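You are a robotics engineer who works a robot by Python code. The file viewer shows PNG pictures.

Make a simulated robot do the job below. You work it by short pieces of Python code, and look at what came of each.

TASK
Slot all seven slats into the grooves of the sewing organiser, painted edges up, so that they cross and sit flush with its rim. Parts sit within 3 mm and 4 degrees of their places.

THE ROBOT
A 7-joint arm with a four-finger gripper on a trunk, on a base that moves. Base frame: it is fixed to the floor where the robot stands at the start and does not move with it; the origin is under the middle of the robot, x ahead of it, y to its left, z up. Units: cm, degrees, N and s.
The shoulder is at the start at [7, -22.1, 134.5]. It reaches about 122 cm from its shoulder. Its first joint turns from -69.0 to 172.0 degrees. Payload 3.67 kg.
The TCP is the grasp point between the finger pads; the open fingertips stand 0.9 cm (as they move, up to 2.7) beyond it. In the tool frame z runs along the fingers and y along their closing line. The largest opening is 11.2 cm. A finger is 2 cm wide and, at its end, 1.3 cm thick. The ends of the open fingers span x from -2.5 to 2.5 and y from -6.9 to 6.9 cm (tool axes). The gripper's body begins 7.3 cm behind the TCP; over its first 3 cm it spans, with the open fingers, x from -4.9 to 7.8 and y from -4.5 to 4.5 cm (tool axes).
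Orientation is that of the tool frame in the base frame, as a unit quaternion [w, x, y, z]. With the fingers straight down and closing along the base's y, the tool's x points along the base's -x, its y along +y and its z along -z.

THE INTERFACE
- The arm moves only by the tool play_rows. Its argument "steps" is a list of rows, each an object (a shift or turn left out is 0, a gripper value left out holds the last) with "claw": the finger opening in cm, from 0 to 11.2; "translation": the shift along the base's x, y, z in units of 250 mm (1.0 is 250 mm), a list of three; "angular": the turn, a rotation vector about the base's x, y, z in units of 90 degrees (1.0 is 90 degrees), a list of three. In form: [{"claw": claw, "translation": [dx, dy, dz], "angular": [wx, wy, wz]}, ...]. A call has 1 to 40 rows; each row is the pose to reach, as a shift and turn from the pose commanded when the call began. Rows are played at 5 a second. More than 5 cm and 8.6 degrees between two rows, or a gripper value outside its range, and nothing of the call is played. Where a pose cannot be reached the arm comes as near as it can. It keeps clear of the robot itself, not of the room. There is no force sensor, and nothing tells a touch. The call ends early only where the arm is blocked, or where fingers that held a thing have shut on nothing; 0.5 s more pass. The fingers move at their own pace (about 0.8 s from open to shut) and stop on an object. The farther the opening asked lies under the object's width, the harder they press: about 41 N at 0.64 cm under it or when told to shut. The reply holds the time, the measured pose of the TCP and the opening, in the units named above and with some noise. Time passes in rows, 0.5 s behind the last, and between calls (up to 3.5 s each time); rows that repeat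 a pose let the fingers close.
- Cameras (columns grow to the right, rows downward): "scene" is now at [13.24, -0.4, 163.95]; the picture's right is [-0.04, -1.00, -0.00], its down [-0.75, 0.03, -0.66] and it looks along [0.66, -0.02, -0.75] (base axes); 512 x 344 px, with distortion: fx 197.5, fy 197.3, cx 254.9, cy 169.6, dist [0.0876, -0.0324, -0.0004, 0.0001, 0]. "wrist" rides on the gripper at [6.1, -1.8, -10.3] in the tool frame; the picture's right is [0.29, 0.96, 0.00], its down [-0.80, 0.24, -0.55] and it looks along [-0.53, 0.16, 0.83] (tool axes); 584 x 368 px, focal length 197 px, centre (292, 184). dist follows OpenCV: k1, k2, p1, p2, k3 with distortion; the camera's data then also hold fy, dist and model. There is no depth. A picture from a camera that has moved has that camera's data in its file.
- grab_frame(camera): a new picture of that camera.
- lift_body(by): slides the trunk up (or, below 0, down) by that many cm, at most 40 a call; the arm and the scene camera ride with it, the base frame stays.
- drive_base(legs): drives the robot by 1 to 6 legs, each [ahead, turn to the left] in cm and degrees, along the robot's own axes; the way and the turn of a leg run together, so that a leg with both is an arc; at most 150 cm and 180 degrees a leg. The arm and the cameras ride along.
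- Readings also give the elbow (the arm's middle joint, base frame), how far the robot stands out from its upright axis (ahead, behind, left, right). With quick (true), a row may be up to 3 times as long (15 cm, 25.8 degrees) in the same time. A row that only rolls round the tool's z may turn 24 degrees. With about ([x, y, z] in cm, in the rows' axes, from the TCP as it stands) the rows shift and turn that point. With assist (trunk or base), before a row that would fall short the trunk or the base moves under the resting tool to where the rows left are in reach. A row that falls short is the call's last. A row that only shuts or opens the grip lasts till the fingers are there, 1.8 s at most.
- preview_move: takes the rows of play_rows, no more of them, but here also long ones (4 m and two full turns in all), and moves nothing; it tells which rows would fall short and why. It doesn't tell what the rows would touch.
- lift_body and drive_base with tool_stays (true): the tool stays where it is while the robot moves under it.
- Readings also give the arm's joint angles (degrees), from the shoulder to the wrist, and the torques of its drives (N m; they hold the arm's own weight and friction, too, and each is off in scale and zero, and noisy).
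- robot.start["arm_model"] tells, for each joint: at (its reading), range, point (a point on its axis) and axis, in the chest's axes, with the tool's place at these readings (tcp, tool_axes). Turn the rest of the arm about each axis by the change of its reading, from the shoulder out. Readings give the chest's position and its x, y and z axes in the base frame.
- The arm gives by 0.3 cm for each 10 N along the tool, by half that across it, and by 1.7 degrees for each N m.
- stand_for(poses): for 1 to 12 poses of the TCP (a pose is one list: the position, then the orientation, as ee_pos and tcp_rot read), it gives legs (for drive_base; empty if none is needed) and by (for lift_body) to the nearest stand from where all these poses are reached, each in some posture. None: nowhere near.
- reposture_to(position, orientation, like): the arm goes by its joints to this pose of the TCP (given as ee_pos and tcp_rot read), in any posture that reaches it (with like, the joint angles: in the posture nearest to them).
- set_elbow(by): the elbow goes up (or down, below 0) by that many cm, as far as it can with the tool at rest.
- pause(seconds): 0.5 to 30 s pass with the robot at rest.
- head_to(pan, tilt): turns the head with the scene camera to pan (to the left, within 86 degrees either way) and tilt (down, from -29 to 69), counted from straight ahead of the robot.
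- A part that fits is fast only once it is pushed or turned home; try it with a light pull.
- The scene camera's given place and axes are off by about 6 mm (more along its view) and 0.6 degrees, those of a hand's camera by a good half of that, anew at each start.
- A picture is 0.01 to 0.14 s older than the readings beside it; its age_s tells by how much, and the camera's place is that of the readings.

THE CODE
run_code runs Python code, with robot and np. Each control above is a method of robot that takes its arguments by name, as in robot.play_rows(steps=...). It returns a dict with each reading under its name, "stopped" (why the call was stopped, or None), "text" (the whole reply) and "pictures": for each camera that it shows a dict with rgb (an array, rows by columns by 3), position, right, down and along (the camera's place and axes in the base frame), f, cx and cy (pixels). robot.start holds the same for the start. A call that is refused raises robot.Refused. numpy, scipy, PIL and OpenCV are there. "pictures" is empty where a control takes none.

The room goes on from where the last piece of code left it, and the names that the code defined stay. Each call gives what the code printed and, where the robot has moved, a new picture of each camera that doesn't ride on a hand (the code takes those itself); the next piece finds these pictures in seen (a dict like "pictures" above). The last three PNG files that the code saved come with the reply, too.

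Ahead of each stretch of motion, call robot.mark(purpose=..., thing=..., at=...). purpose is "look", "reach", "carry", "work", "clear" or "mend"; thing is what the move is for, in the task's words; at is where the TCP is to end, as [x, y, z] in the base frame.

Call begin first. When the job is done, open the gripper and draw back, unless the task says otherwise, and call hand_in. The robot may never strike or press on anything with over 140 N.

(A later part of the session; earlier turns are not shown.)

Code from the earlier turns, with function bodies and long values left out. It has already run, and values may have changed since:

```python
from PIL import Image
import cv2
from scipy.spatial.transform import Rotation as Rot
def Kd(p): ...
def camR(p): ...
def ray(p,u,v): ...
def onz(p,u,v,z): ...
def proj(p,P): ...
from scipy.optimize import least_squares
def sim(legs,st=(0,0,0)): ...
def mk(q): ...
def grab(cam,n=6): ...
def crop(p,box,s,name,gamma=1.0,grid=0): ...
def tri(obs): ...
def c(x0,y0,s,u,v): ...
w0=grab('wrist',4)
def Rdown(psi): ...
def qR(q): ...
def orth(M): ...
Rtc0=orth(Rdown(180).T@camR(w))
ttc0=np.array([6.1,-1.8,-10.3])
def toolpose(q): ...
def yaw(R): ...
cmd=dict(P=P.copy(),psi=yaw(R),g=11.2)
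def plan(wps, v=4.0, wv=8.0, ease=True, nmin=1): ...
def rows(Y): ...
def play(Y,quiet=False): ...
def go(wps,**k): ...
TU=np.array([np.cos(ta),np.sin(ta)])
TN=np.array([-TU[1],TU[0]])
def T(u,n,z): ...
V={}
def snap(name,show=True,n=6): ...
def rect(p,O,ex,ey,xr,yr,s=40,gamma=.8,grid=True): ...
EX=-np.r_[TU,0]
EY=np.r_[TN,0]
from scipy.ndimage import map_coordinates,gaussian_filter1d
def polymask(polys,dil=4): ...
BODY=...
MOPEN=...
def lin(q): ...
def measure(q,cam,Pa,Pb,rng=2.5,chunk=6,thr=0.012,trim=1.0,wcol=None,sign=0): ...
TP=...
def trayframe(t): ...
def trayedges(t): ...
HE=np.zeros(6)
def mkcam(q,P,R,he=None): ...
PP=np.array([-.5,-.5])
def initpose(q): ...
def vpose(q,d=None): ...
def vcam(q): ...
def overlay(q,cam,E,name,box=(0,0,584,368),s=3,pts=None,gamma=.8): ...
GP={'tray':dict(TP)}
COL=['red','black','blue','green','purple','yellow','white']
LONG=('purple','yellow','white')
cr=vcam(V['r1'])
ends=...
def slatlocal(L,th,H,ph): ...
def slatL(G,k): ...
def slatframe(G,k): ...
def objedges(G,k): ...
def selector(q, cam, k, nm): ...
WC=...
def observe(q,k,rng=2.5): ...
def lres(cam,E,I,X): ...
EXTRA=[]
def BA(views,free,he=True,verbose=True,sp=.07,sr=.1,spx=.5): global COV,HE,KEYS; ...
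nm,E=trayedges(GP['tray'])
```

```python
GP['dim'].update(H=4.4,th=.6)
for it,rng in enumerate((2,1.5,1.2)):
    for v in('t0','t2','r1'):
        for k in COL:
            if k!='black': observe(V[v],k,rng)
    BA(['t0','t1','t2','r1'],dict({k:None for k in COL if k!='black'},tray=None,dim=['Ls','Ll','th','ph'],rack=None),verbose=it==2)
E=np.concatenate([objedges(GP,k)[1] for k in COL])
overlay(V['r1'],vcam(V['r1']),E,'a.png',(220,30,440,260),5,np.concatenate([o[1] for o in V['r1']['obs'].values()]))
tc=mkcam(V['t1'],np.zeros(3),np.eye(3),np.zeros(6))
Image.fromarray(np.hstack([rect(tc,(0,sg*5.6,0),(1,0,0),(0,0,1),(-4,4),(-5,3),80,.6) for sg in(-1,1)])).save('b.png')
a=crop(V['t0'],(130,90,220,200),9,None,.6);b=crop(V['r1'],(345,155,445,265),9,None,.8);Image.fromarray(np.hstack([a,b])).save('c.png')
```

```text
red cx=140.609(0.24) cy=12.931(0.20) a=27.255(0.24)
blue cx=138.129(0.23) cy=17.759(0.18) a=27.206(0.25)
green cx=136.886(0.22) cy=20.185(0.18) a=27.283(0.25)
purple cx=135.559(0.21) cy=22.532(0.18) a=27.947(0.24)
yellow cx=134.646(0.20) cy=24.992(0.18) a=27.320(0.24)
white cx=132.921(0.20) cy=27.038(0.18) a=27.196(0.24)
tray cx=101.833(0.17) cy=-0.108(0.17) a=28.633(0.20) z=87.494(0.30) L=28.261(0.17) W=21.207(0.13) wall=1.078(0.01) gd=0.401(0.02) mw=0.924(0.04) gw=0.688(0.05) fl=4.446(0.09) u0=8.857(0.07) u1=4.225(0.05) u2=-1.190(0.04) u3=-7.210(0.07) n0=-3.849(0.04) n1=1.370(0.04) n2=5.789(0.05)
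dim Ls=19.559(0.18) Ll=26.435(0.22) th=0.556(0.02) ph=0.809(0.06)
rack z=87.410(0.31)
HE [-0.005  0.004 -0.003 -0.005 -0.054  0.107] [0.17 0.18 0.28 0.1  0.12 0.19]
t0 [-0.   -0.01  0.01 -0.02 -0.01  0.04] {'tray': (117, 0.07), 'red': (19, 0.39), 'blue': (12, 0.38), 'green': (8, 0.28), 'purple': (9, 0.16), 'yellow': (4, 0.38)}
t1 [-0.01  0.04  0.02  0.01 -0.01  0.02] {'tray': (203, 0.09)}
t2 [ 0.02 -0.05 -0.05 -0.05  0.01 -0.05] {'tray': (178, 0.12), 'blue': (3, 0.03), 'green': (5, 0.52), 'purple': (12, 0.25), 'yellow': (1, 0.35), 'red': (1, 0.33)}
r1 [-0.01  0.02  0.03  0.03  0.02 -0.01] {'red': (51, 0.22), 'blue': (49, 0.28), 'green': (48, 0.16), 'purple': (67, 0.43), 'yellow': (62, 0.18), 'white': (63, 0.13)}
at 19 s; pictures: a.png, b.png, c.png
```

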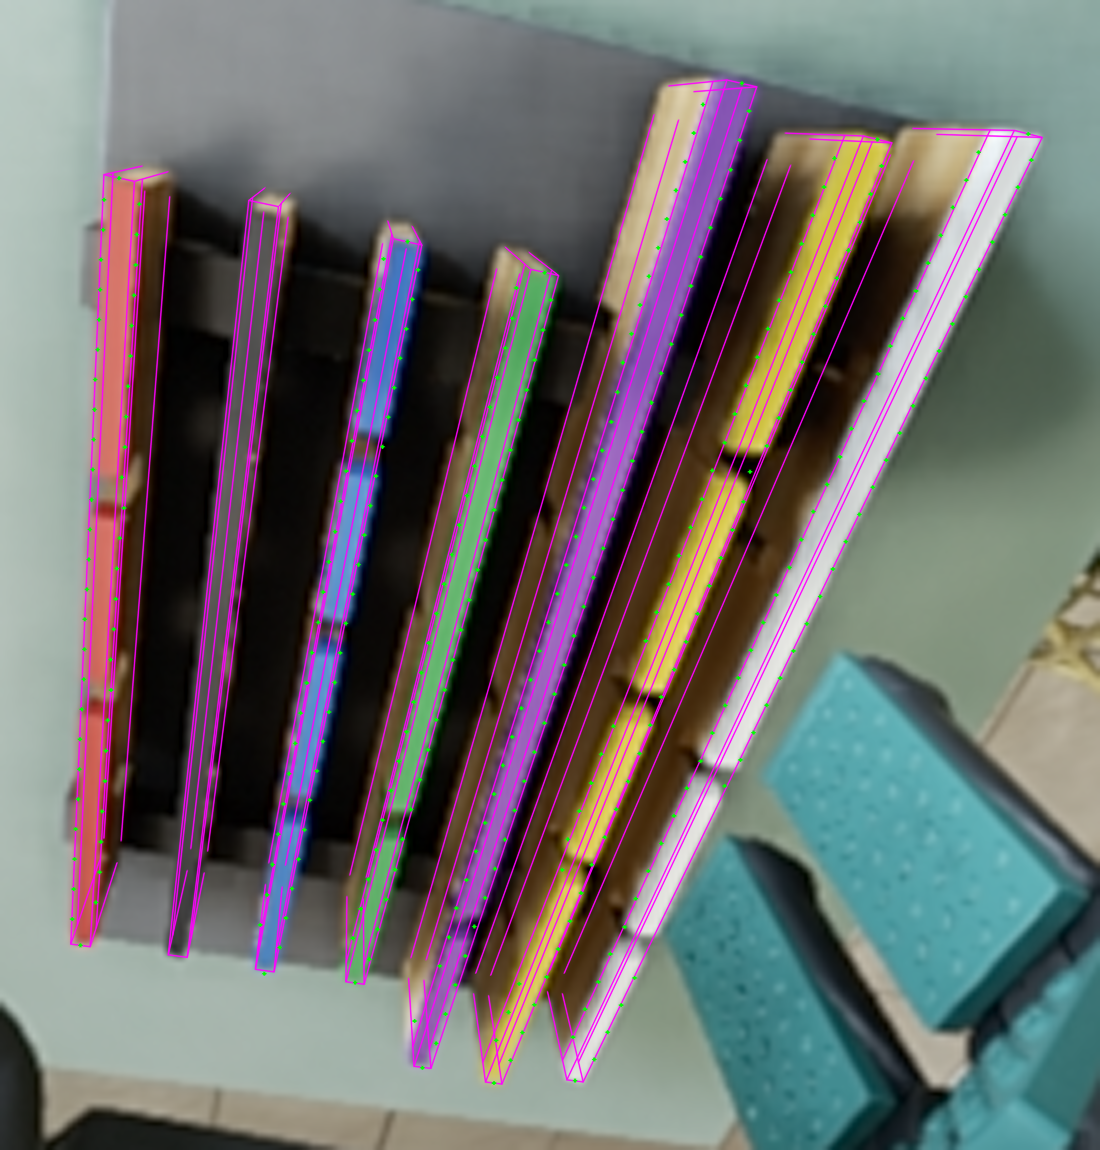

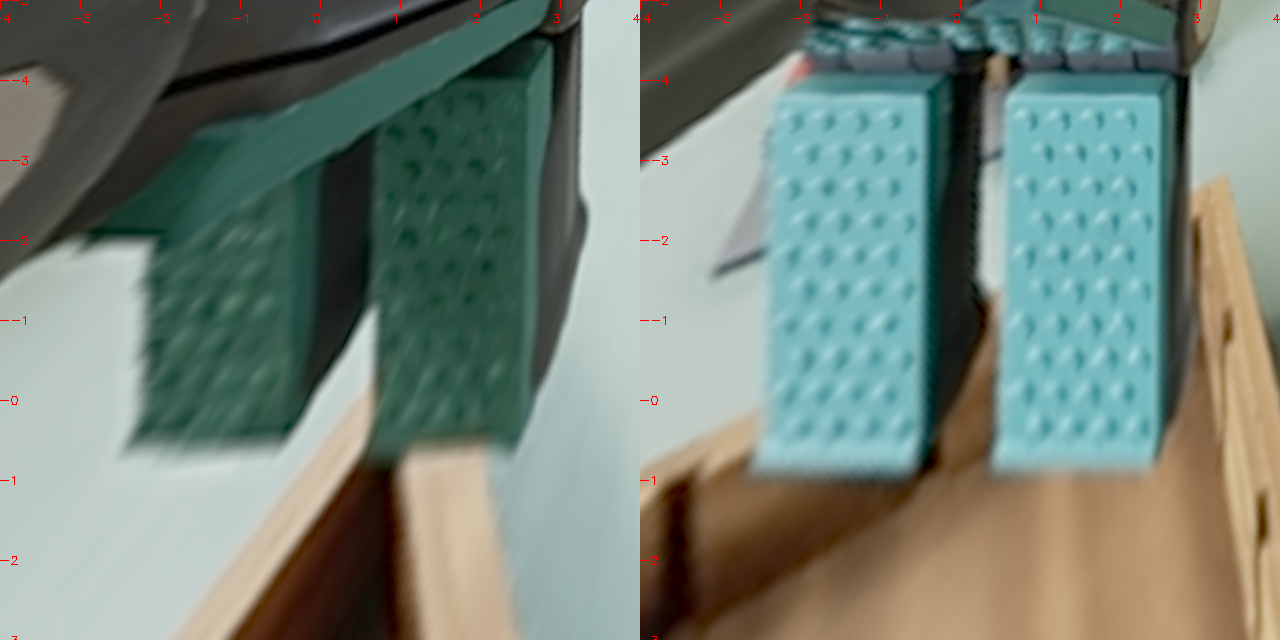

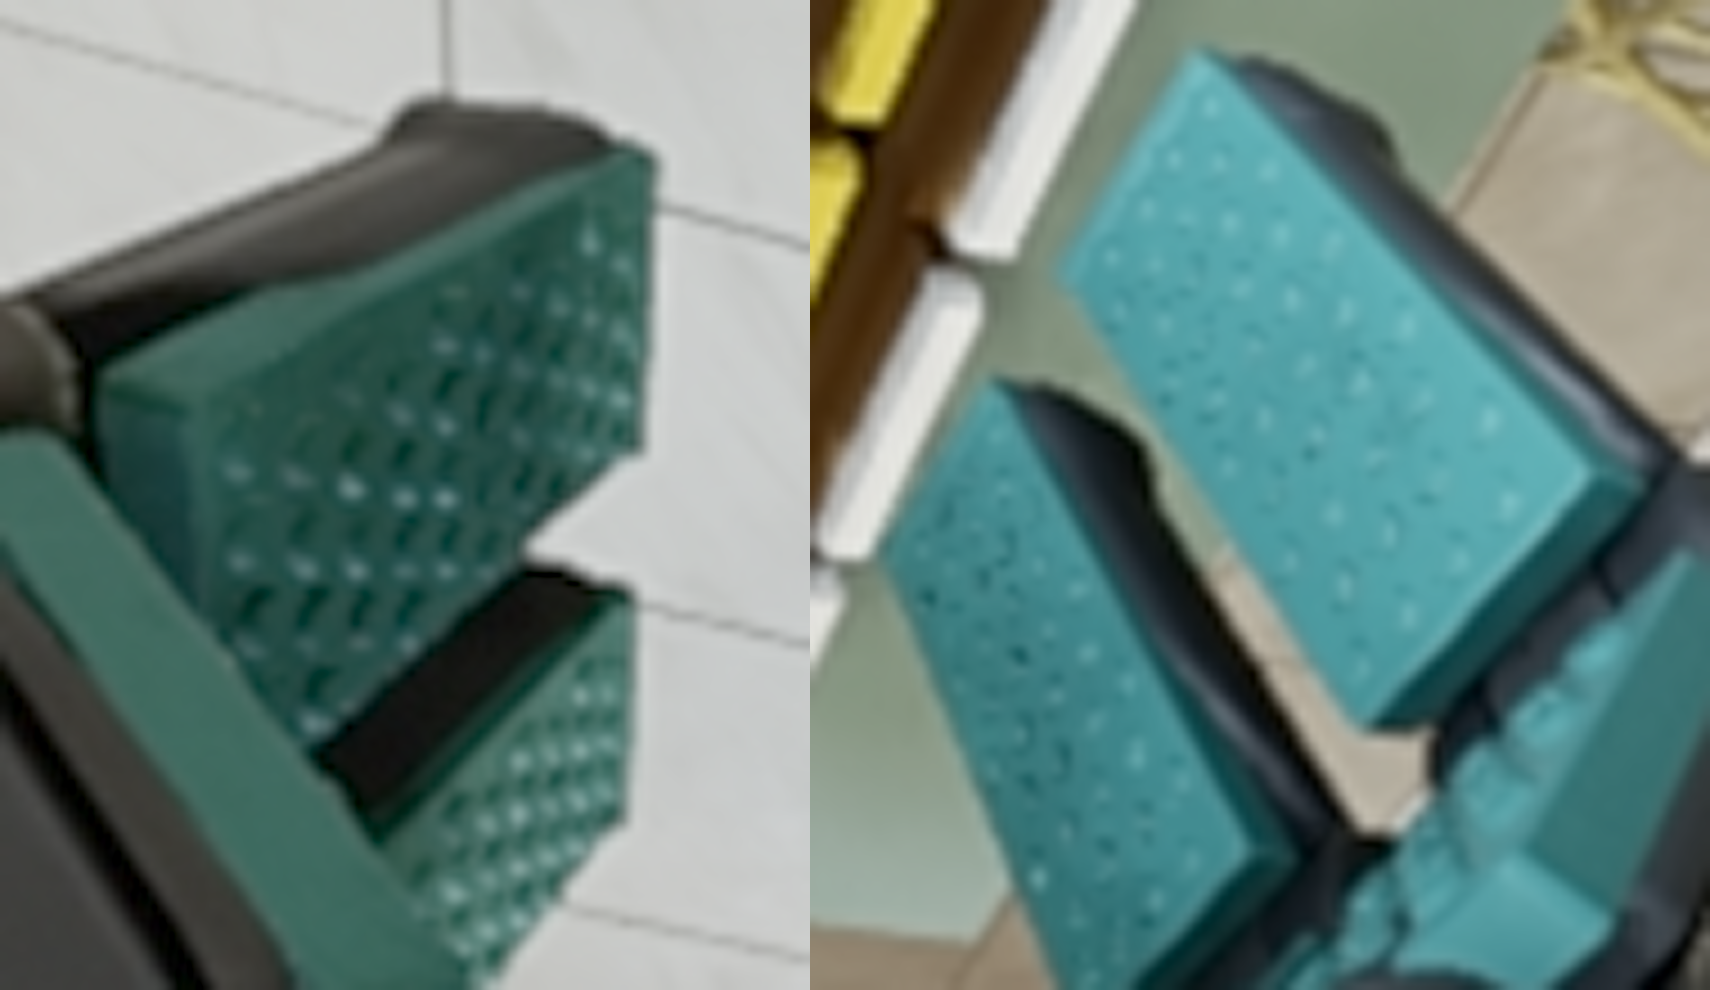

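```python
Lp=[c(130,90,9,*x) for x in[(657,155),(643,450),(636,595),(626,822),(203,403)]];Rp=[c(345,155,9,x-810,y) for x,y in[(1195,47),(1057,270),(993,380),(878,555),(1597,465),(1368,725),(1255,855)]]
def fpad(x):
    h=np.r_[x[0],x[1],0,HE[3:]];cam=mkcam(V['t1'],np.zeros(3),np.eye(3),h);xo,xi,zt,zb,yt=x[2:]
    f=lambda s:[(xo,s*yt,zt),(xi,s*yt,zt),(-xi,s*yt,zt),(-xo,s*yt,zt),(xo,s*5.62,zb),(xi,s*5.62,zb),(-xi,s*5.62,zb)]
    return np.r_[(proj(cam,f(-1)[:5])-Lp).ravel(),(proj(cam,f(1))-Rp).ravel()]
s_=least_squares(fpad,[0,0,2.45,.5,.9,-3.8,5.6]);print(s_.x,s_.fun.round(2))
cam=vcam(V['r1']);ims=[]
for k in COL:
    O,R=slatframe(GP,k);a=rect(cam,O,-R[:,0],R[:,1],(-14,14),(-1.6,1),50,.6)
    t=GP['tray'];gs=[-t['u%d'%i] for i in range(4)] if k in LONG else [t['n%d'%i] for i in range(3)]
    for g in gs:
        cv2.line(a,(int((g+14)*50),105),(int((g+14)*50),130),(0,255,0),2);cv2.line(a,(int((-g+14)*50),115),(int((-g+14)*50),130),(255,0,255),2)
    ims.append(a)
Image.fromarray(np.vstack(ims)).save('a.png')
```

```text
[-0.1296  0.0652  2.4043  0.5343  0.4554 -3.825   5.4764] [ 0.43 -0.41  0.45 -0.28  0.46 -0.07  0.4  -0.21 -0.74 -0.31  0.77  0.57  0.59  0.16 -0.14  0.25  0.39  0.05 -0.23  0.54 -0.7   0.26 -0.64 -0.39]
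at 19 s; pictures: a.png
```

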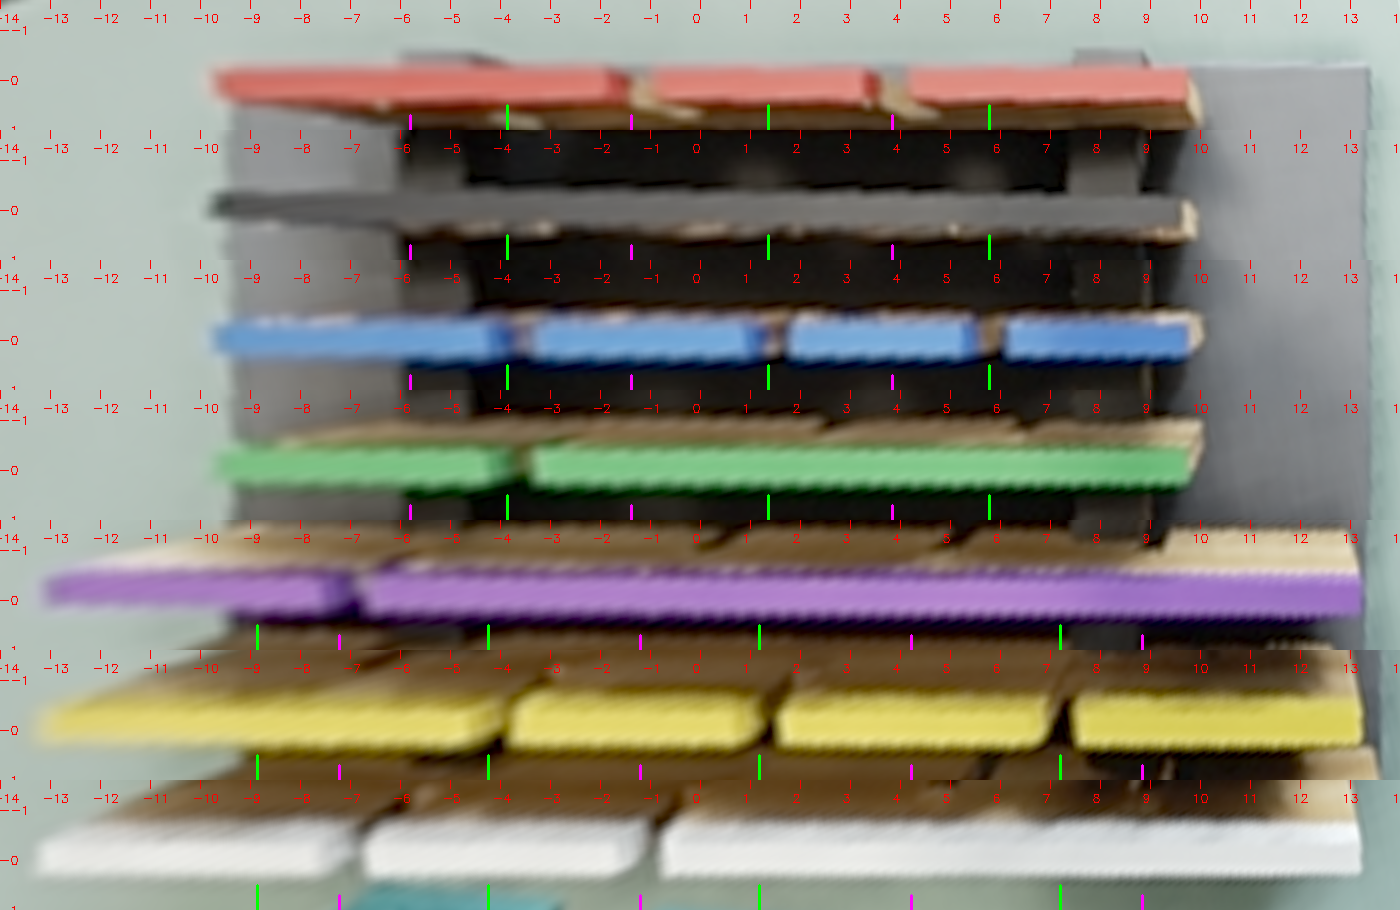

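```python
EXTRA=[lambda G_,h:np.array([(h[0]+.06)/.08,(h[1]-.05)/.05,h[2]/.02])]
FREE=dict({k:None for k in COL if k!='black'},tray=None,dim=['Ls','Ll','th','ph'],rack=None)
BA(['t0','t1','t2','r1'],FREE)
def offs(q):
    P,R=vpose(q);return P-q['cmd']['P'],(yaw(R)-q['cmd']['psi']+180)%360-180
for v in('t1','t2','r1'): print(v,offs(V[v]))
O,R=slatframe(GP,'blue');dP,dpsi=offs(V['r1'])
go([(np.r_[O[:2],91.5]-dP,GP['blue']['a']+180-dpsi,1.4)],nmin=6);q=snap('b1');initpose(q)
```

```text
red cx=140.622(0.16) cy=12.989(0.11) a=27.308(0.21)
blue cx=138.139(0.15) cy=17.813(0.11) a=27.255(0.22)
green cx=136.894(0.14) cy=20.237(0.12) a=27.329(0.22)
purple cx=135.565(0.13) cy=22.581(0.12) a=27.992(0.21)
yellow cx=134.650(0.13) cy=25.039(0.13) a=27.364(0.21)
white cx=132.924(0.12) cy=27.083(0.14) a=27.239(0.21)
tray cx=101.878(0.10) cy=-0.081(0.07) a=28.690(0.14) z=87.494(0.10) L=28.255(0.10) W=21.203(0.08) wall=1.078(0.01) gd=0.400(0.02) mw=0.924(0.04) gw=0.688(0.05) fl=4.445(0.09) u0=8.856(0.05) u1=4.224(0.05) u2=-1.190(0.04) u3=-7.208(0.06) n0=-3.849(0.04) n1=1.369(0.04) n2=5.787(0.04)
dim Ls=19.548(0.17) Ll=26.420(0.21) th=0.556(0.02) ph=0.809(0.06)
rack z=87.413(0.15)
HE [-0.048  0.046 -0.    -0.    -0.042  0.053] [0.07 0.05 0.02 0.1  0.12 0.14]
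t0 [-0.    0.    0.01 -0.01 -0.01  0.04] {'tray': (117, 0.07), 'red': (19, 0.38), 'blue': (12, 0.38), 'green': (8, 0.28), 'purple': (9, 0.16), 'yellow': (4, 0.38)}
t1 [-0.01  0.04  0.02  0.01 -0.01  0.02] {'tray': (203, 0.09)}
t2 [ 0.03 -0.05 -0.05 -0.05  0.01 -0.05] {'tray': (178, 0.12), 'blue': (3, 0.03), 'green': (5, 0.52), 'purple': (12, 0.25), 'yellow': (1, 0.35), 'red': (1, 0.33)}
r1 [-0.01  0.02  0.02  0.03  0.02 -0.01] {'red': (51, 0.22), 'blue': (49, 0.28), 'green': (48, 0.16), 'purple': (67, 0.42), 'yellow': (62, 0.18), 'white': (63, 0.13)}
t1 (array([ 0.1191, -0.2462, -0.0746]), np.float64(-0.11327100099788368))
t2 (array([ 0.0698, -0.2434, -0.0041]), np.float64(-0.10447962709983472))
r1 (array([0.0043, 0.0352, 0.2162]), np.float64(-0.40368131747595726))
t 20.6 cmd [138.13  17.78  91.28] 207.66 | ee [138.07, 17.78, 91.27] -152.23 grip 1.42 
  q [120.4, -14.1, 30.4, 109.0, -58.2, -22.7, -7.3] tau [46.13, 12.77, 4.23, -3.34, 0.34, -0.06, 0.32]
b1 cam->tool [138.15  17.91  91.19] -152.38 tilt [0.02 0.13] sd [0. 0. 0.]
at 21 s; pictures: scene, a.png
```

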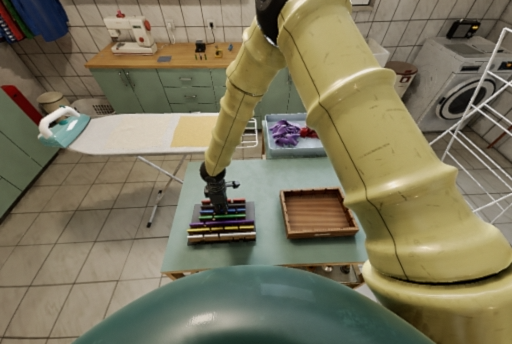

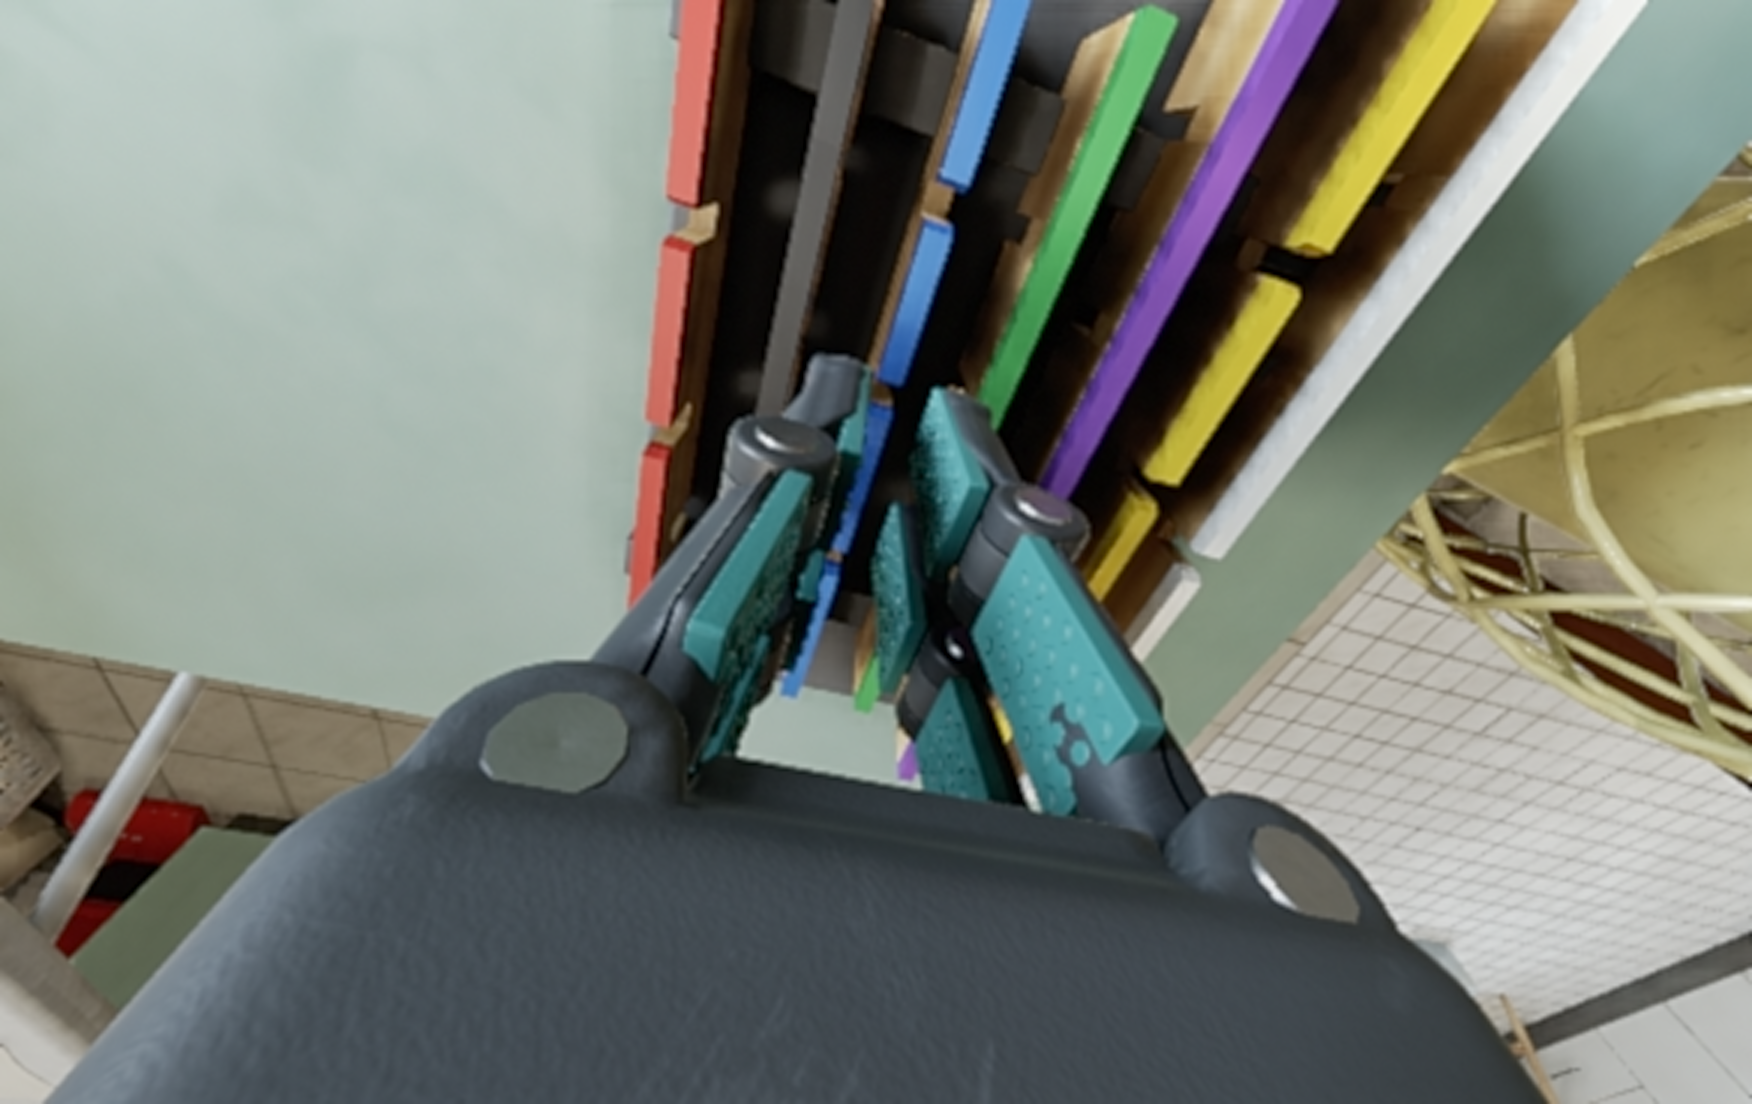

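```python
MNAR=polymask([BODY,[(590,660),(720,490),(728,430),(785,410),(812,355),(872,358),(866,440),(830,560),(790,670),(745,720),(735,760),(690,760)],[(935,388),(985,398),(1025,480),(1090,520),(1090,590),(1165,700),(1205,795),(1165,840),(920,795),(898,710),(880,690),(872,560),(893,505),(912,505),(912,460)]],3)
q=V['b1'];q['mask']=MNAR
cam=vcam(q);O,R=slatframe(GP,'blue')
Image.fromarray(rect(cam,O,-R[:,0],R[:,1],(-11,14),(-7,12),60,.6)).save('a.png')
crop(q,(210,0,470,190),6,'b.png',.6);
```

```text
at 21 s; pictures: a.png, b.png
```

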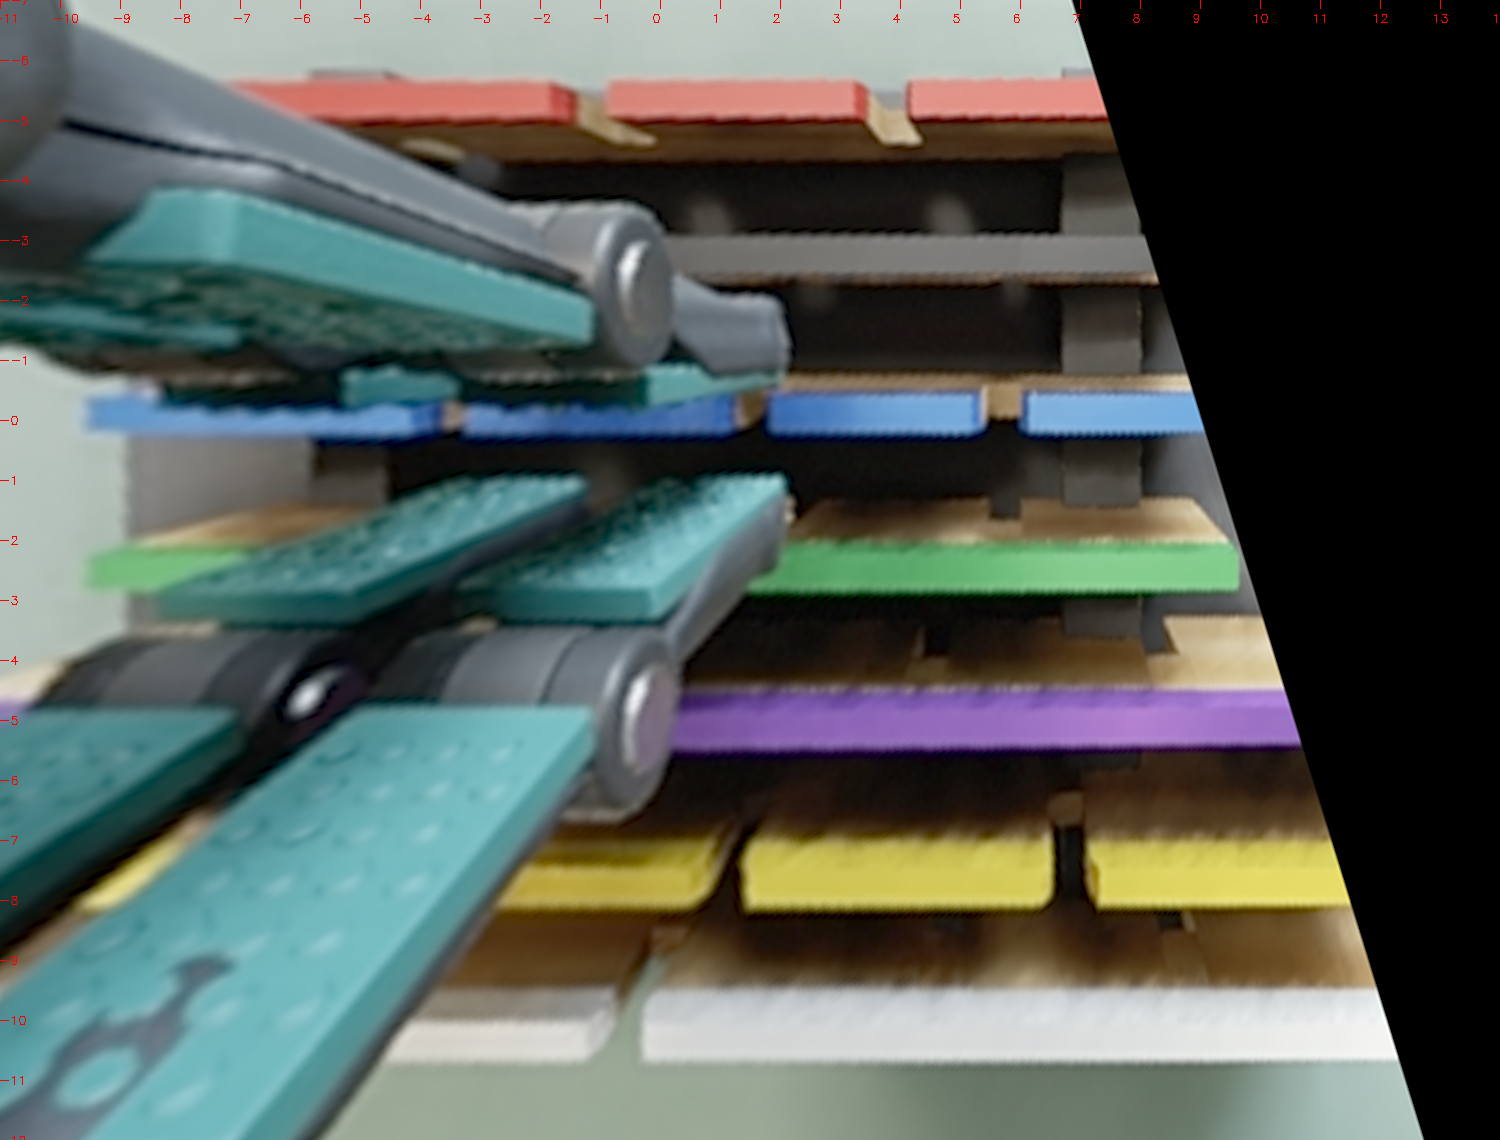

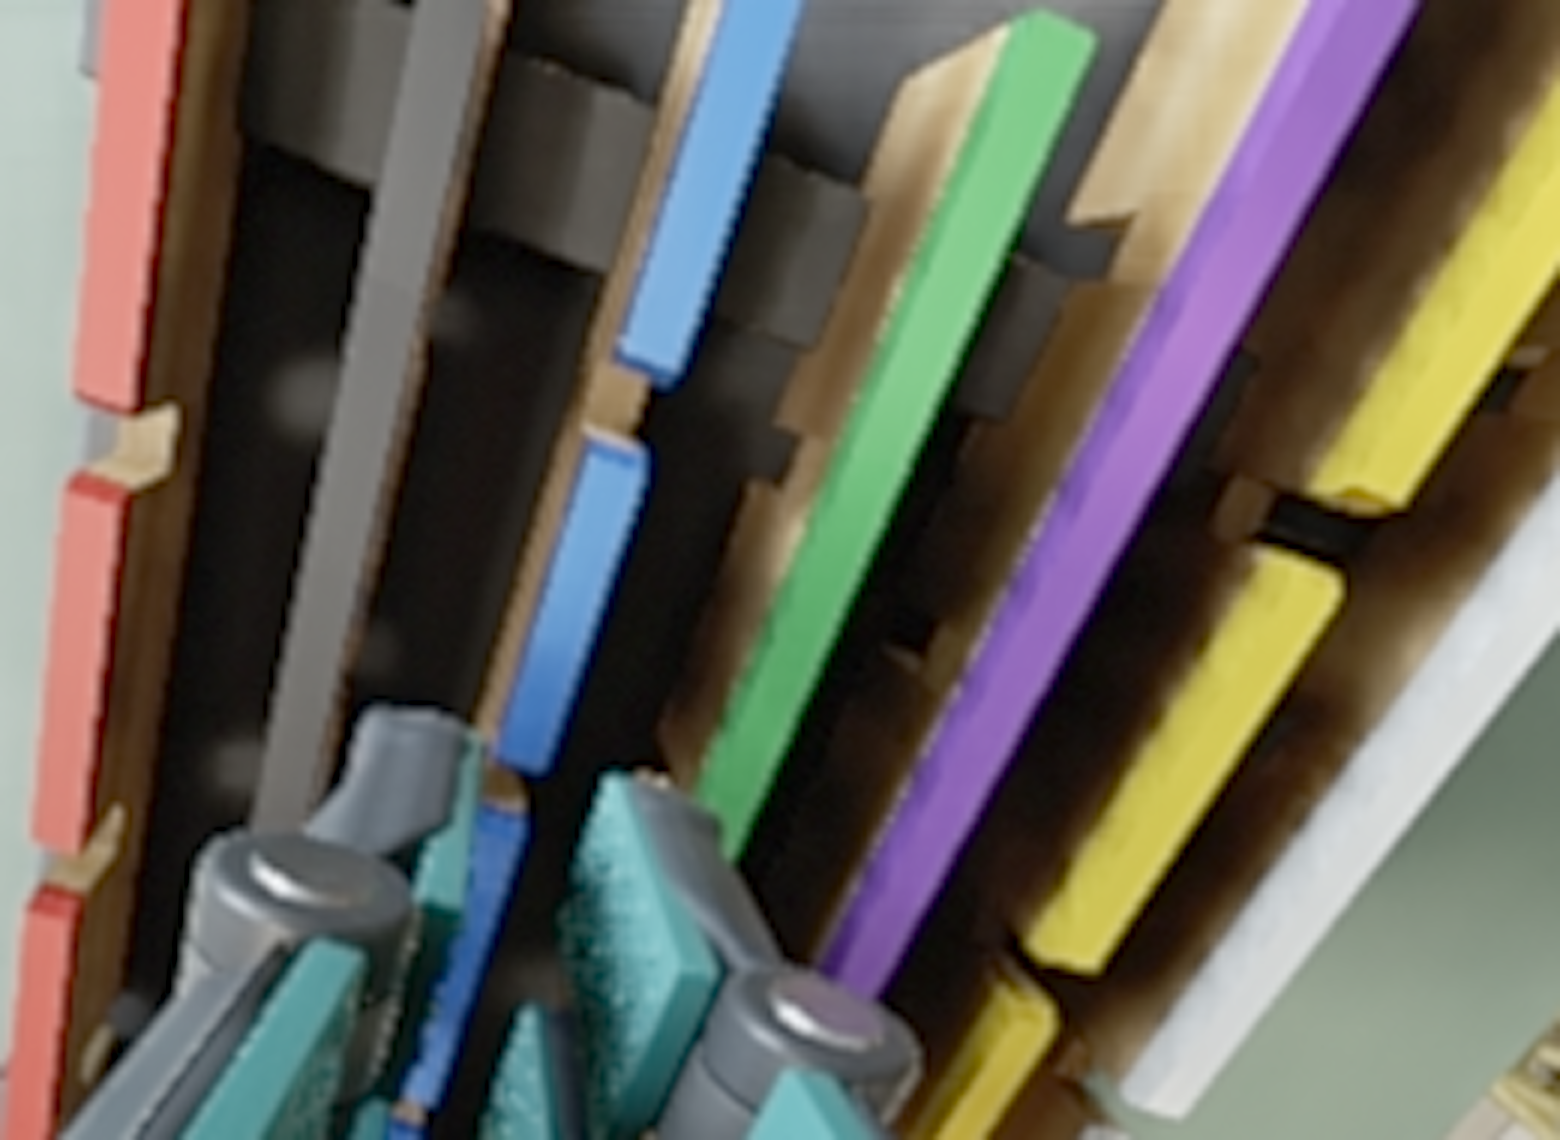

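```python
# slat frame: +x is its left end in the rack. sign: +1 if that end goes to the tray's +u (long) or +n (short)
SG=dict(blue=-1,green=-1,red=1,black=None,yellow=1,white=-1,purple=-1)
TOPN=dict(blue=['n0','n1','n2'],green=['n0'],red=['n0','n1'],black=[],yellow=['u1','u2','u3'],white=['u2','u3'],purple=['u3'])
SLOT=dict(blue='u0',red='u1',green='u2',black='u3',purple='n0',white='n1',yellow='n2')
GP['dim']['nw']=.92
def slatE(G,k):
    d=G['dim'];nm,E=slatlocal(slatL(G,k),d['th'],d['H'],d['ph']);E=list(E)
    for g in TOPN[k]:
        x=SG[k]*G['tray'][g]
        for s2 in(-1,1):
            E.append(np.array([(x+s2*d['nw']/2,-d['th']/2,0),(x+s2*d['nw']/2,d['th']/2,0)]));nm.append(('notch',s2,x))
    return nm,np.array(E)
def objedges(G,k):
    if k=='tray': return trayedges(G['tray'])
    nm,E=slatE(G,k);O,R=slatframe(G,k);return nm,E@R.T+O
_sel0=selector
def slatsel(cl,k,nm):
    w=[];th=GP['dim']['th']
    for n in nm:
        if n[0]=='top': w.append(.7 if n[1]*cl[1]<th/2 else 0)
        elif n[0]=='paint': w.append(.5 if n[1]*cl[1]>=th/2 else 0)
        elif n[0]=='end': w.append(1.3 if n[1]*cl[0]<slatL(GP,k)/2+2 else 0)
        elif n[0]=='notch': w.append(1. if n[1]*(cl[0]-n[2])/cl[2]>.3 else (.5 if abs(cl[0]-n[2])/cl[2]<.6 else 0))
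        else: w.append(0)
    return w
def selector(q,cam,k,nm):
    if k=='tray': return _sel0(q,cam,k,nm)
    O,R=slatframe(GP,k);return slatsel((cam['position']-O)@R,k,nm)
def observe(q,k,rng=2.5,col=True):
    cam=vcam(q);nm,E=objedges(GP,k);w=selector(q,cam,k,nm);I=[];X=[];Wt=[]
    for i in range(len(E)):
        if not w[i] or q.get('skip',lambda n:False)(nm[i]): continue
        wc=None if WC[k] is None or nm[i][0]=='notch' or not col else np.array(WC[k])
        for x,g in measure(q,cam,E[i,0],E[i,1],rng=rng,trim=.8 if nm[i][0] in('side','back','end','notch') else 2,wcol=wc):
            I.append(i);X.append(x);Wt.append(w[i])
    q.setdefault('obs',{})
    if I: q['obs'][k]=(np.array(I),np.array(X),np.array(Wt))
    else: q['obs'].pop(k,None)
FREE=dict({k:None for k in COL},tray=None,dim=['Ls','Ll','th','ph','nw'],rack=None)
ALL=['t0','t1','t2','r1','b1']
for it,rng in enumerate((3,2,1.,1.)):
    for v in('r1','b1'):
        for k in COL:
            if k!='black' or it>0: observe(V[v],k,rng,col=it<2)
    BA(ALL,FREE,verbose=it==3)
E=np.concatenate([objedges(GP,k)[1] for k in COL]);q=V['b1']
overlay(q,vcam(q),E,'a.png',(200,0,470,250),5,np.concatenate([o[1] for o in q['obs'].values()]))
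def rel(q,k):
    P,R=vpose(q);O,Rs=slatframe(GP,k);print(k,'in tool: centre',((O-P)@R).round(3),'axis',(Rs[:,0]@R).round(4),'tool tilt',np.degrees(R[2,:2]).round(2),'offs',offs(q))
rel(q,'blue')
tc=mkcam(q,np.zeros(3),np.eye(3));Image.fromarray(np.hstack([rect(tc,(2.45,0,0),(0,1,0),(0,0,1),(-4,4),(-4,4),80,.7),rect(tc,(0,.71,0),(1,0,0),(0,0,1),(-4,4),(-4,4),80,.7)])).save('b.png')
```

```text
red cx=140.844(0.11) cy=13.012(0.09) a=27.396(0.17)
black cx=139.422(0.11) cy=15.331(0.09) a=27.434(0.19)
blue cx=138.310(0.10) cy=17.861(0.09) a=27.309(0.18)
green cx=136.970(0.10) cy=20.237(0.09) a=27.485(0.18)
purple cx=135.715(0.10) cy=22.621(0.09) a=27.801(0.18)
yellow cx=134.765(0.09) cy=25.142(0.10) a=27.373(0.18)
white cx=133.009(0.09) cy=27.215(0.10) a=27.330(0.19)
tray cx=101.895(0.10) cy=-0.115(0.07) a=28.717(0.13) z=87.403(0.10) L=28.303(0.10) W=21.260(0.08) wall=1.081(0.01) gd=0.401(0.02) mw=0.929(0.04) gw=0.688(0.05) fl=4.467(0.09) u0=8.873(0.05) u1=4.236(0.04) u2=-1.196(0.02) u3=-7.208(0.04) n0=-3.839(0.03) n1=1.382(0.03) n2=5.811(0.04)
dim Ls=19.849(0.11) Ll=26.712(0.14) th=0.568(0.01) ph=0.807(0.02) nw=0.958(0.03)
rack z=87.117(0.10)
HE [-0.06   0.043 -0.     0.09  -0.054  0.021] [0.07 0.05 0.02 0.09 0.1  0.12]
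t0 [-0.01 -0.01  0.03  0.   -0.02  0.07] {'tray': (117, 0.08), 'red': (19, 0.39), 'blue': (12, 0.39), 'green': (8, 0.26), 'purple': (9, 0.3), 'yellow': (4, 0.14)}
t1 [-0.01  0.04 -0.01  0.03 -0.01  0.01] {'tray': (203, 0.09)}
t2 [ 0.02 -0.04 -0.09 -0.04  0.02 -0.07] {'tray': (178, 0.11), 'blue': (3, 0.01), 'green': (5, 0.42), 'purple': (12, 0.35), 'yellow': (1, 0.37), 'red': (1, 0.38)}
r1 [ 0.   -0.01 -0.03  0.04  0.    0.02] {'red': (54, 0.3), 'blue': (46, 0.2), 'green': (50, 0.17), 'purple': (51, 0.05), 'yellow': (65, 0.14), 'white': (65, 0.11), 'black': (41, 0.07)}
b1 [-0.    0.02  0.09 -0.04 -0.02 -0.03] {'red': (35, 0.18), 'blue': (46, 0.22), 'green': (43, 0.09), 'purple': (47, 0.08), 'yellow': (70, 0.07), 'white': (85, 0.06), 'black': (41, 0.07)}
blue in tool: centre [-0.176 -0.102  4.206] axis [-1.     -0.0063  0.0011] tool tilt [-0.06  0.12] offs (array([-0.028 ,  0.0824,  0.0396]), np.float64(0.009880352135382964))
at 21 s; pictures: a.png, b.png
```

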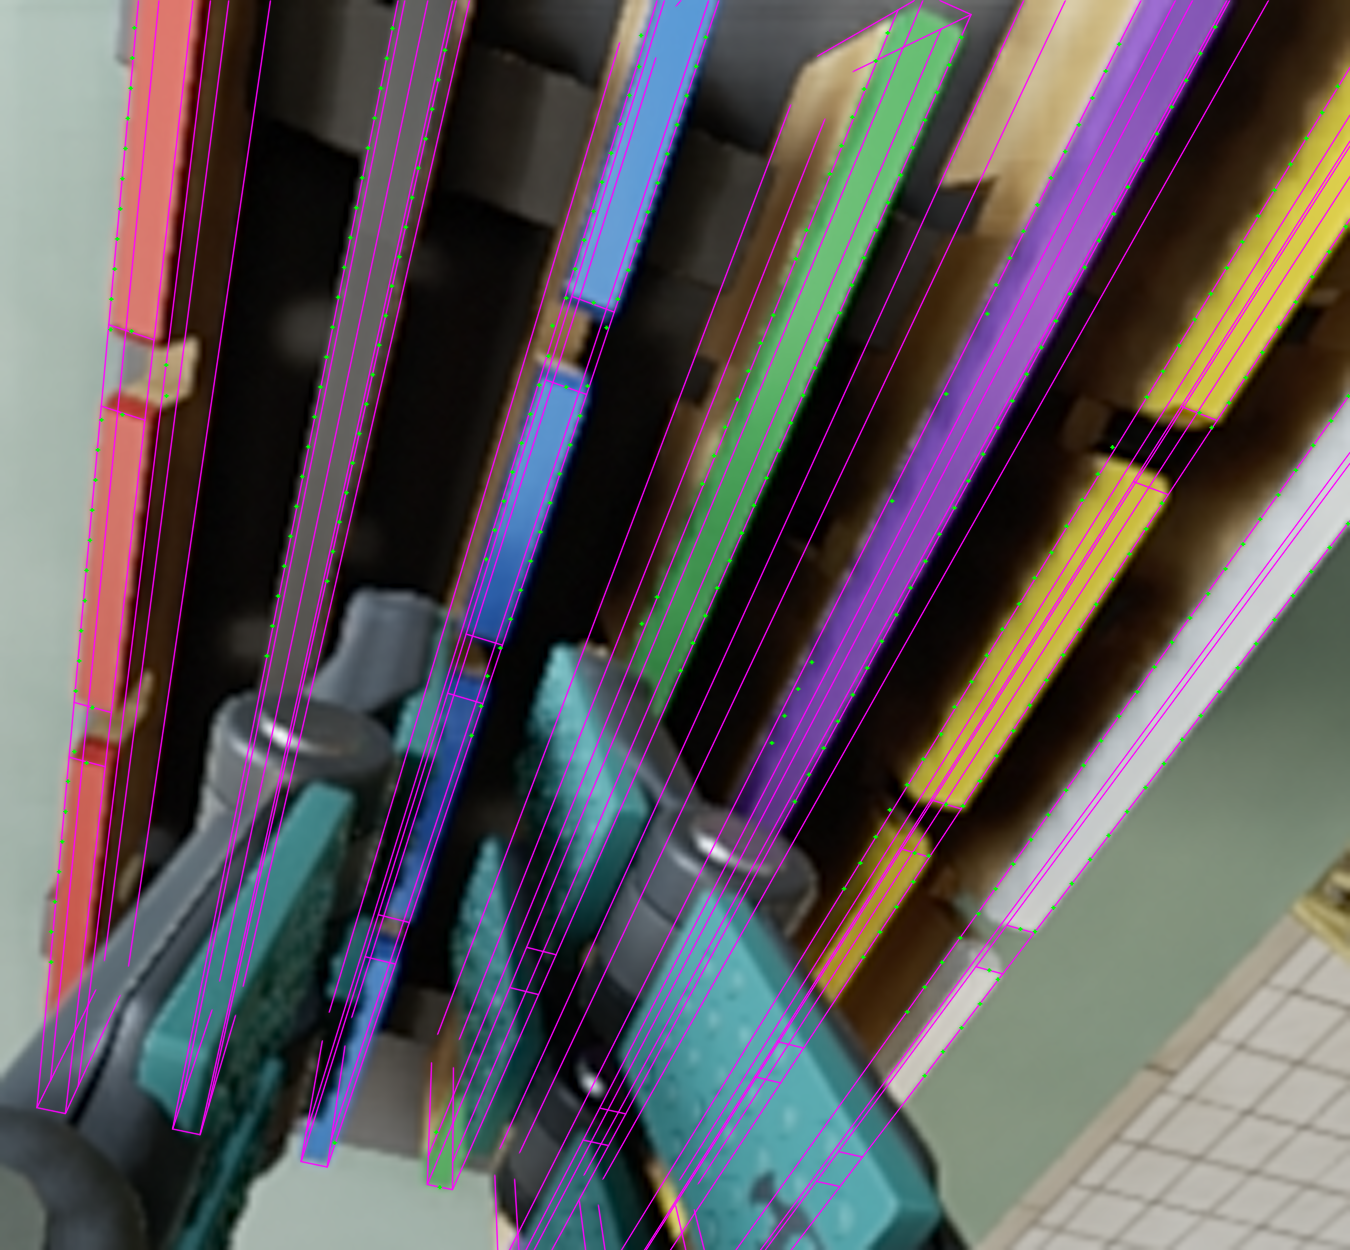

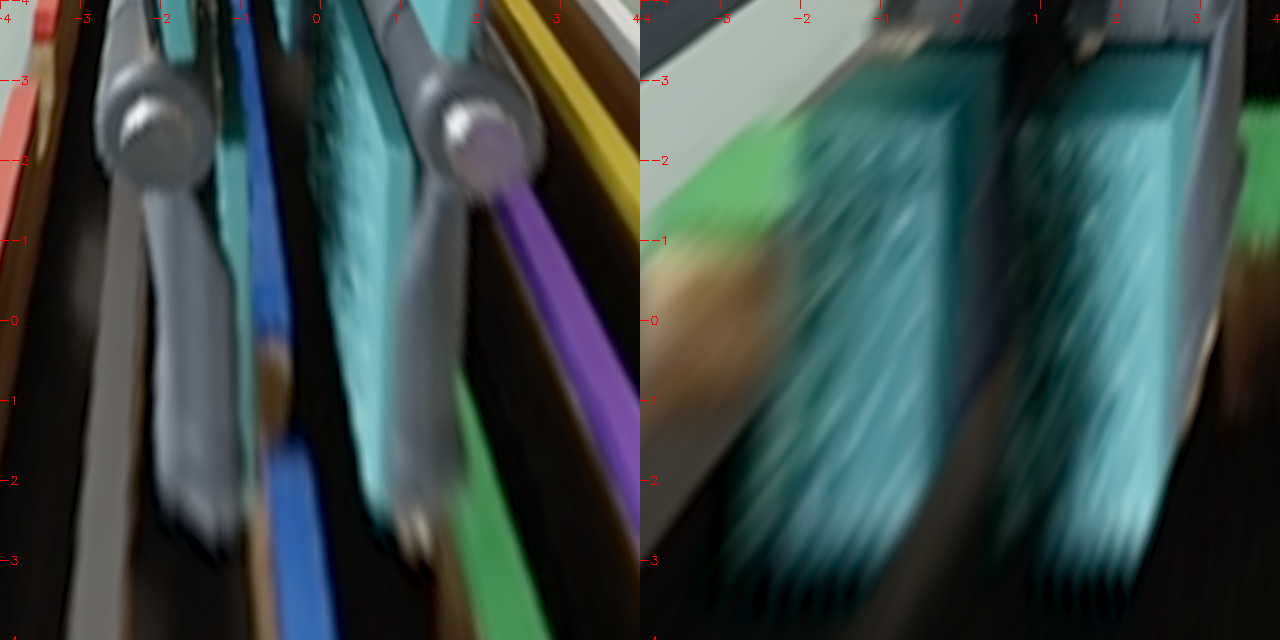

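```python
def observe(q,k,rng=2.5,col=True):
    cam=vcam(q);nm,E=objedges(GP,k);w=selector(q,cam,k,nm);I=[];X=[];Wt=[]
    for i in range(len(E)):
        if not w[i] or q.get('skip',lambda n:False)(nm[i]): continue
        end=nm[i][0]=='end'
        wc=None if WC[k] is None or nm[i][0]=='notch' or not (col or end) else np.array(WC[k])
        for x,g in measure(q,cam,E[i,0],E[i,1],rng=max(rng,3) if end and wc is not None else rng,trim=.8 if nm[i][0] in('side','back','end','notch') else 2,wcol=wc):
            I.append(i);X.append(x);Wt.append(w[i])
    q.setdefault('obs',{})
    if I: q['obs'][k]=(np.array(I),np.array(X),np.array(Wt))
    else: q['obs'].pop(k,None)
EXTRA=[lambda G_,h:np.array([(h[0]+.06)/.08,(h[1]-.07)/.04,h[2]/.02])]
GP['dim'].update(Ls=19.6,Ll=26.6)
for it in range(2):
    for v in('r1','b1'):
        for k in COL: observe(V[v],k,1.2,col=False)
    BA(ALL,FREE,verbose=it==1)
rel(V['b1'],'blue')
def grasp(q,k,zt=1.0,xo=0,psi=None):
    # zt: the slat's top this far beyond the TCP; xo: grip place along the slat
    dP,dpsi=offs(q);O,R=slatframe(GP,k);P=O+xo*R[:,0]+[0,0,zt]-dP
    psi=GP[k]['a']+180*round((cmd['psi']-GP[k]['a'])/180)-dpsi
    d=P-cmd['P'];print('correction',d.round(2),round(psi-cmd['psi'],2));assert np.linalg.norm(d[:2])<.7 and abs(psi-cmd['psi'])<1.5
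    Y=[np.r_[P[:2],cmd['P'][2]+f*d[2],psi,cmd['g']] for f in(.12,.35,.65,.9,1)]+[np.r_[P,psi,0]]
    return play(np.array(Y))
grasp(V['b1'],'blue',.8);q=snap('b2');initpose(q)
```

```text
red cx=140.830(0.11) cy=13.030(0.09) a=27.407(0.17)
black cx=139.548(0.11) cy=15.422(0.09) a=27.463(0.19)
blue cx=138.285(0.10) cy=17.873(0.08) a=27.322(0.18)
green cx=137.032(0.10) cy=20.294(0.09) a=27.499(0.19)
purple cx=135.704(0.09) cy=22.636(0.09) a=27.788(0.17)
yellow cx=134.756(0.09) cy=25.165(0.10) a=27.384(0.18)
white cx=133.000(0.09) cy=27.237(0.10) a=27.336(0.19)
tray cx=101.891(0.10) cy=-0.095(0.07) a=28.726(0.13) z=87.415(0.10) L=28.284(0.10) W=21.247(0.08) wall=1.081(0.01) gd=0.401(0.02) mw=0.928(0.04) gw=0.687(0.05) fl=4.464(0.09) u0=8.867(0.05) u1=4.233(0.04) u2=-1.196(0.02) u3=-7.209(0.04) n0=-3.829(0.03) n1=1.382(0.03) n2=5.801(0.04)
dim Ls=19.779(0.11) Ll=26.731(0.14) th=0.570(0.01) ph=0.805(0.02) nw=0.961(0.03)
rack z=87.114(0.10)
HE [-0.058  0.065 -0.     0.095 -0.049  0.013] [0.07 0.04 0.02 0.09 0.1  0.12]
t0 [-0.01 -0.01  0.03  0.   -0.01  0.07] {'tray': (117, 0.08), 'red': (19, 0.38), 'blue': (12, 0.4), 'green': (8, 0.26), 'purple': (9, 0.31), 'yellow': (4, 0.12)}
t1 [-0.01  0.04 -0.01  0.03 -0.01  0.01] {'tray': (203, 0.09)}
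t2 [ 0.02 -0.05 -0.09 -0.04  0.02 -0.07] {'tray': (178, 0.12), 'blue': (3, 0.02), 'green': (5, 0.41), 'purple': (12, 0.35), 'yellow': (1, 0.37), 'red': (1, 0.37)}
r1 [ 0.   -0.01 -0.03  0.04  0.    0.02] {'red': (53, 0.37), 'blue': (46, 0.21), 'green': (49, 0.17), 'purple': (50, 0.05), 'yellow': (63, 0.13), 'white': (65, 0.1), 'black': (42, 0.09)}
b1 [-0.    0.02  0.09 -0.04 -0.02 -0.03] {'red': (35, 0.18), 'blue': (47, 0.2), 'green': (42, 0.1), 'purple': (50, 0.08), 'yellow': (70, 0.06), 'white': (85, 0.06), 'black': (41, 0.06)}
blue in tool: centre [-0.157 -0.08   4.211] axis [-1.     -0.006   0.0012] tool tilt [-0.07  0.12] offs (array([-0.0262,  0.083 ,  0.0412]), np.float64(0.010231868494429364))
correction [ 0.18  0.01 -3.41] -0.35
t 22.3 cmd [138.31  17.79  87.87] 207.31 | ee [138.53, 17.73, 88.0] -152.93 grip 0.61 
  q [116.2, -14.3, 29.7, 106.6, -63.3, -22.8, -3.1] tau [46.09, 11.02, 5.07, -3.95, 0.49, -0.34, 0.35]
b2 cam->tool [138.57  17.82  87.98] -152.83 tilt [0.04 0.27] sd [0.    0.004 0.   ]
at 24 s; pictures: scene, a.png
```

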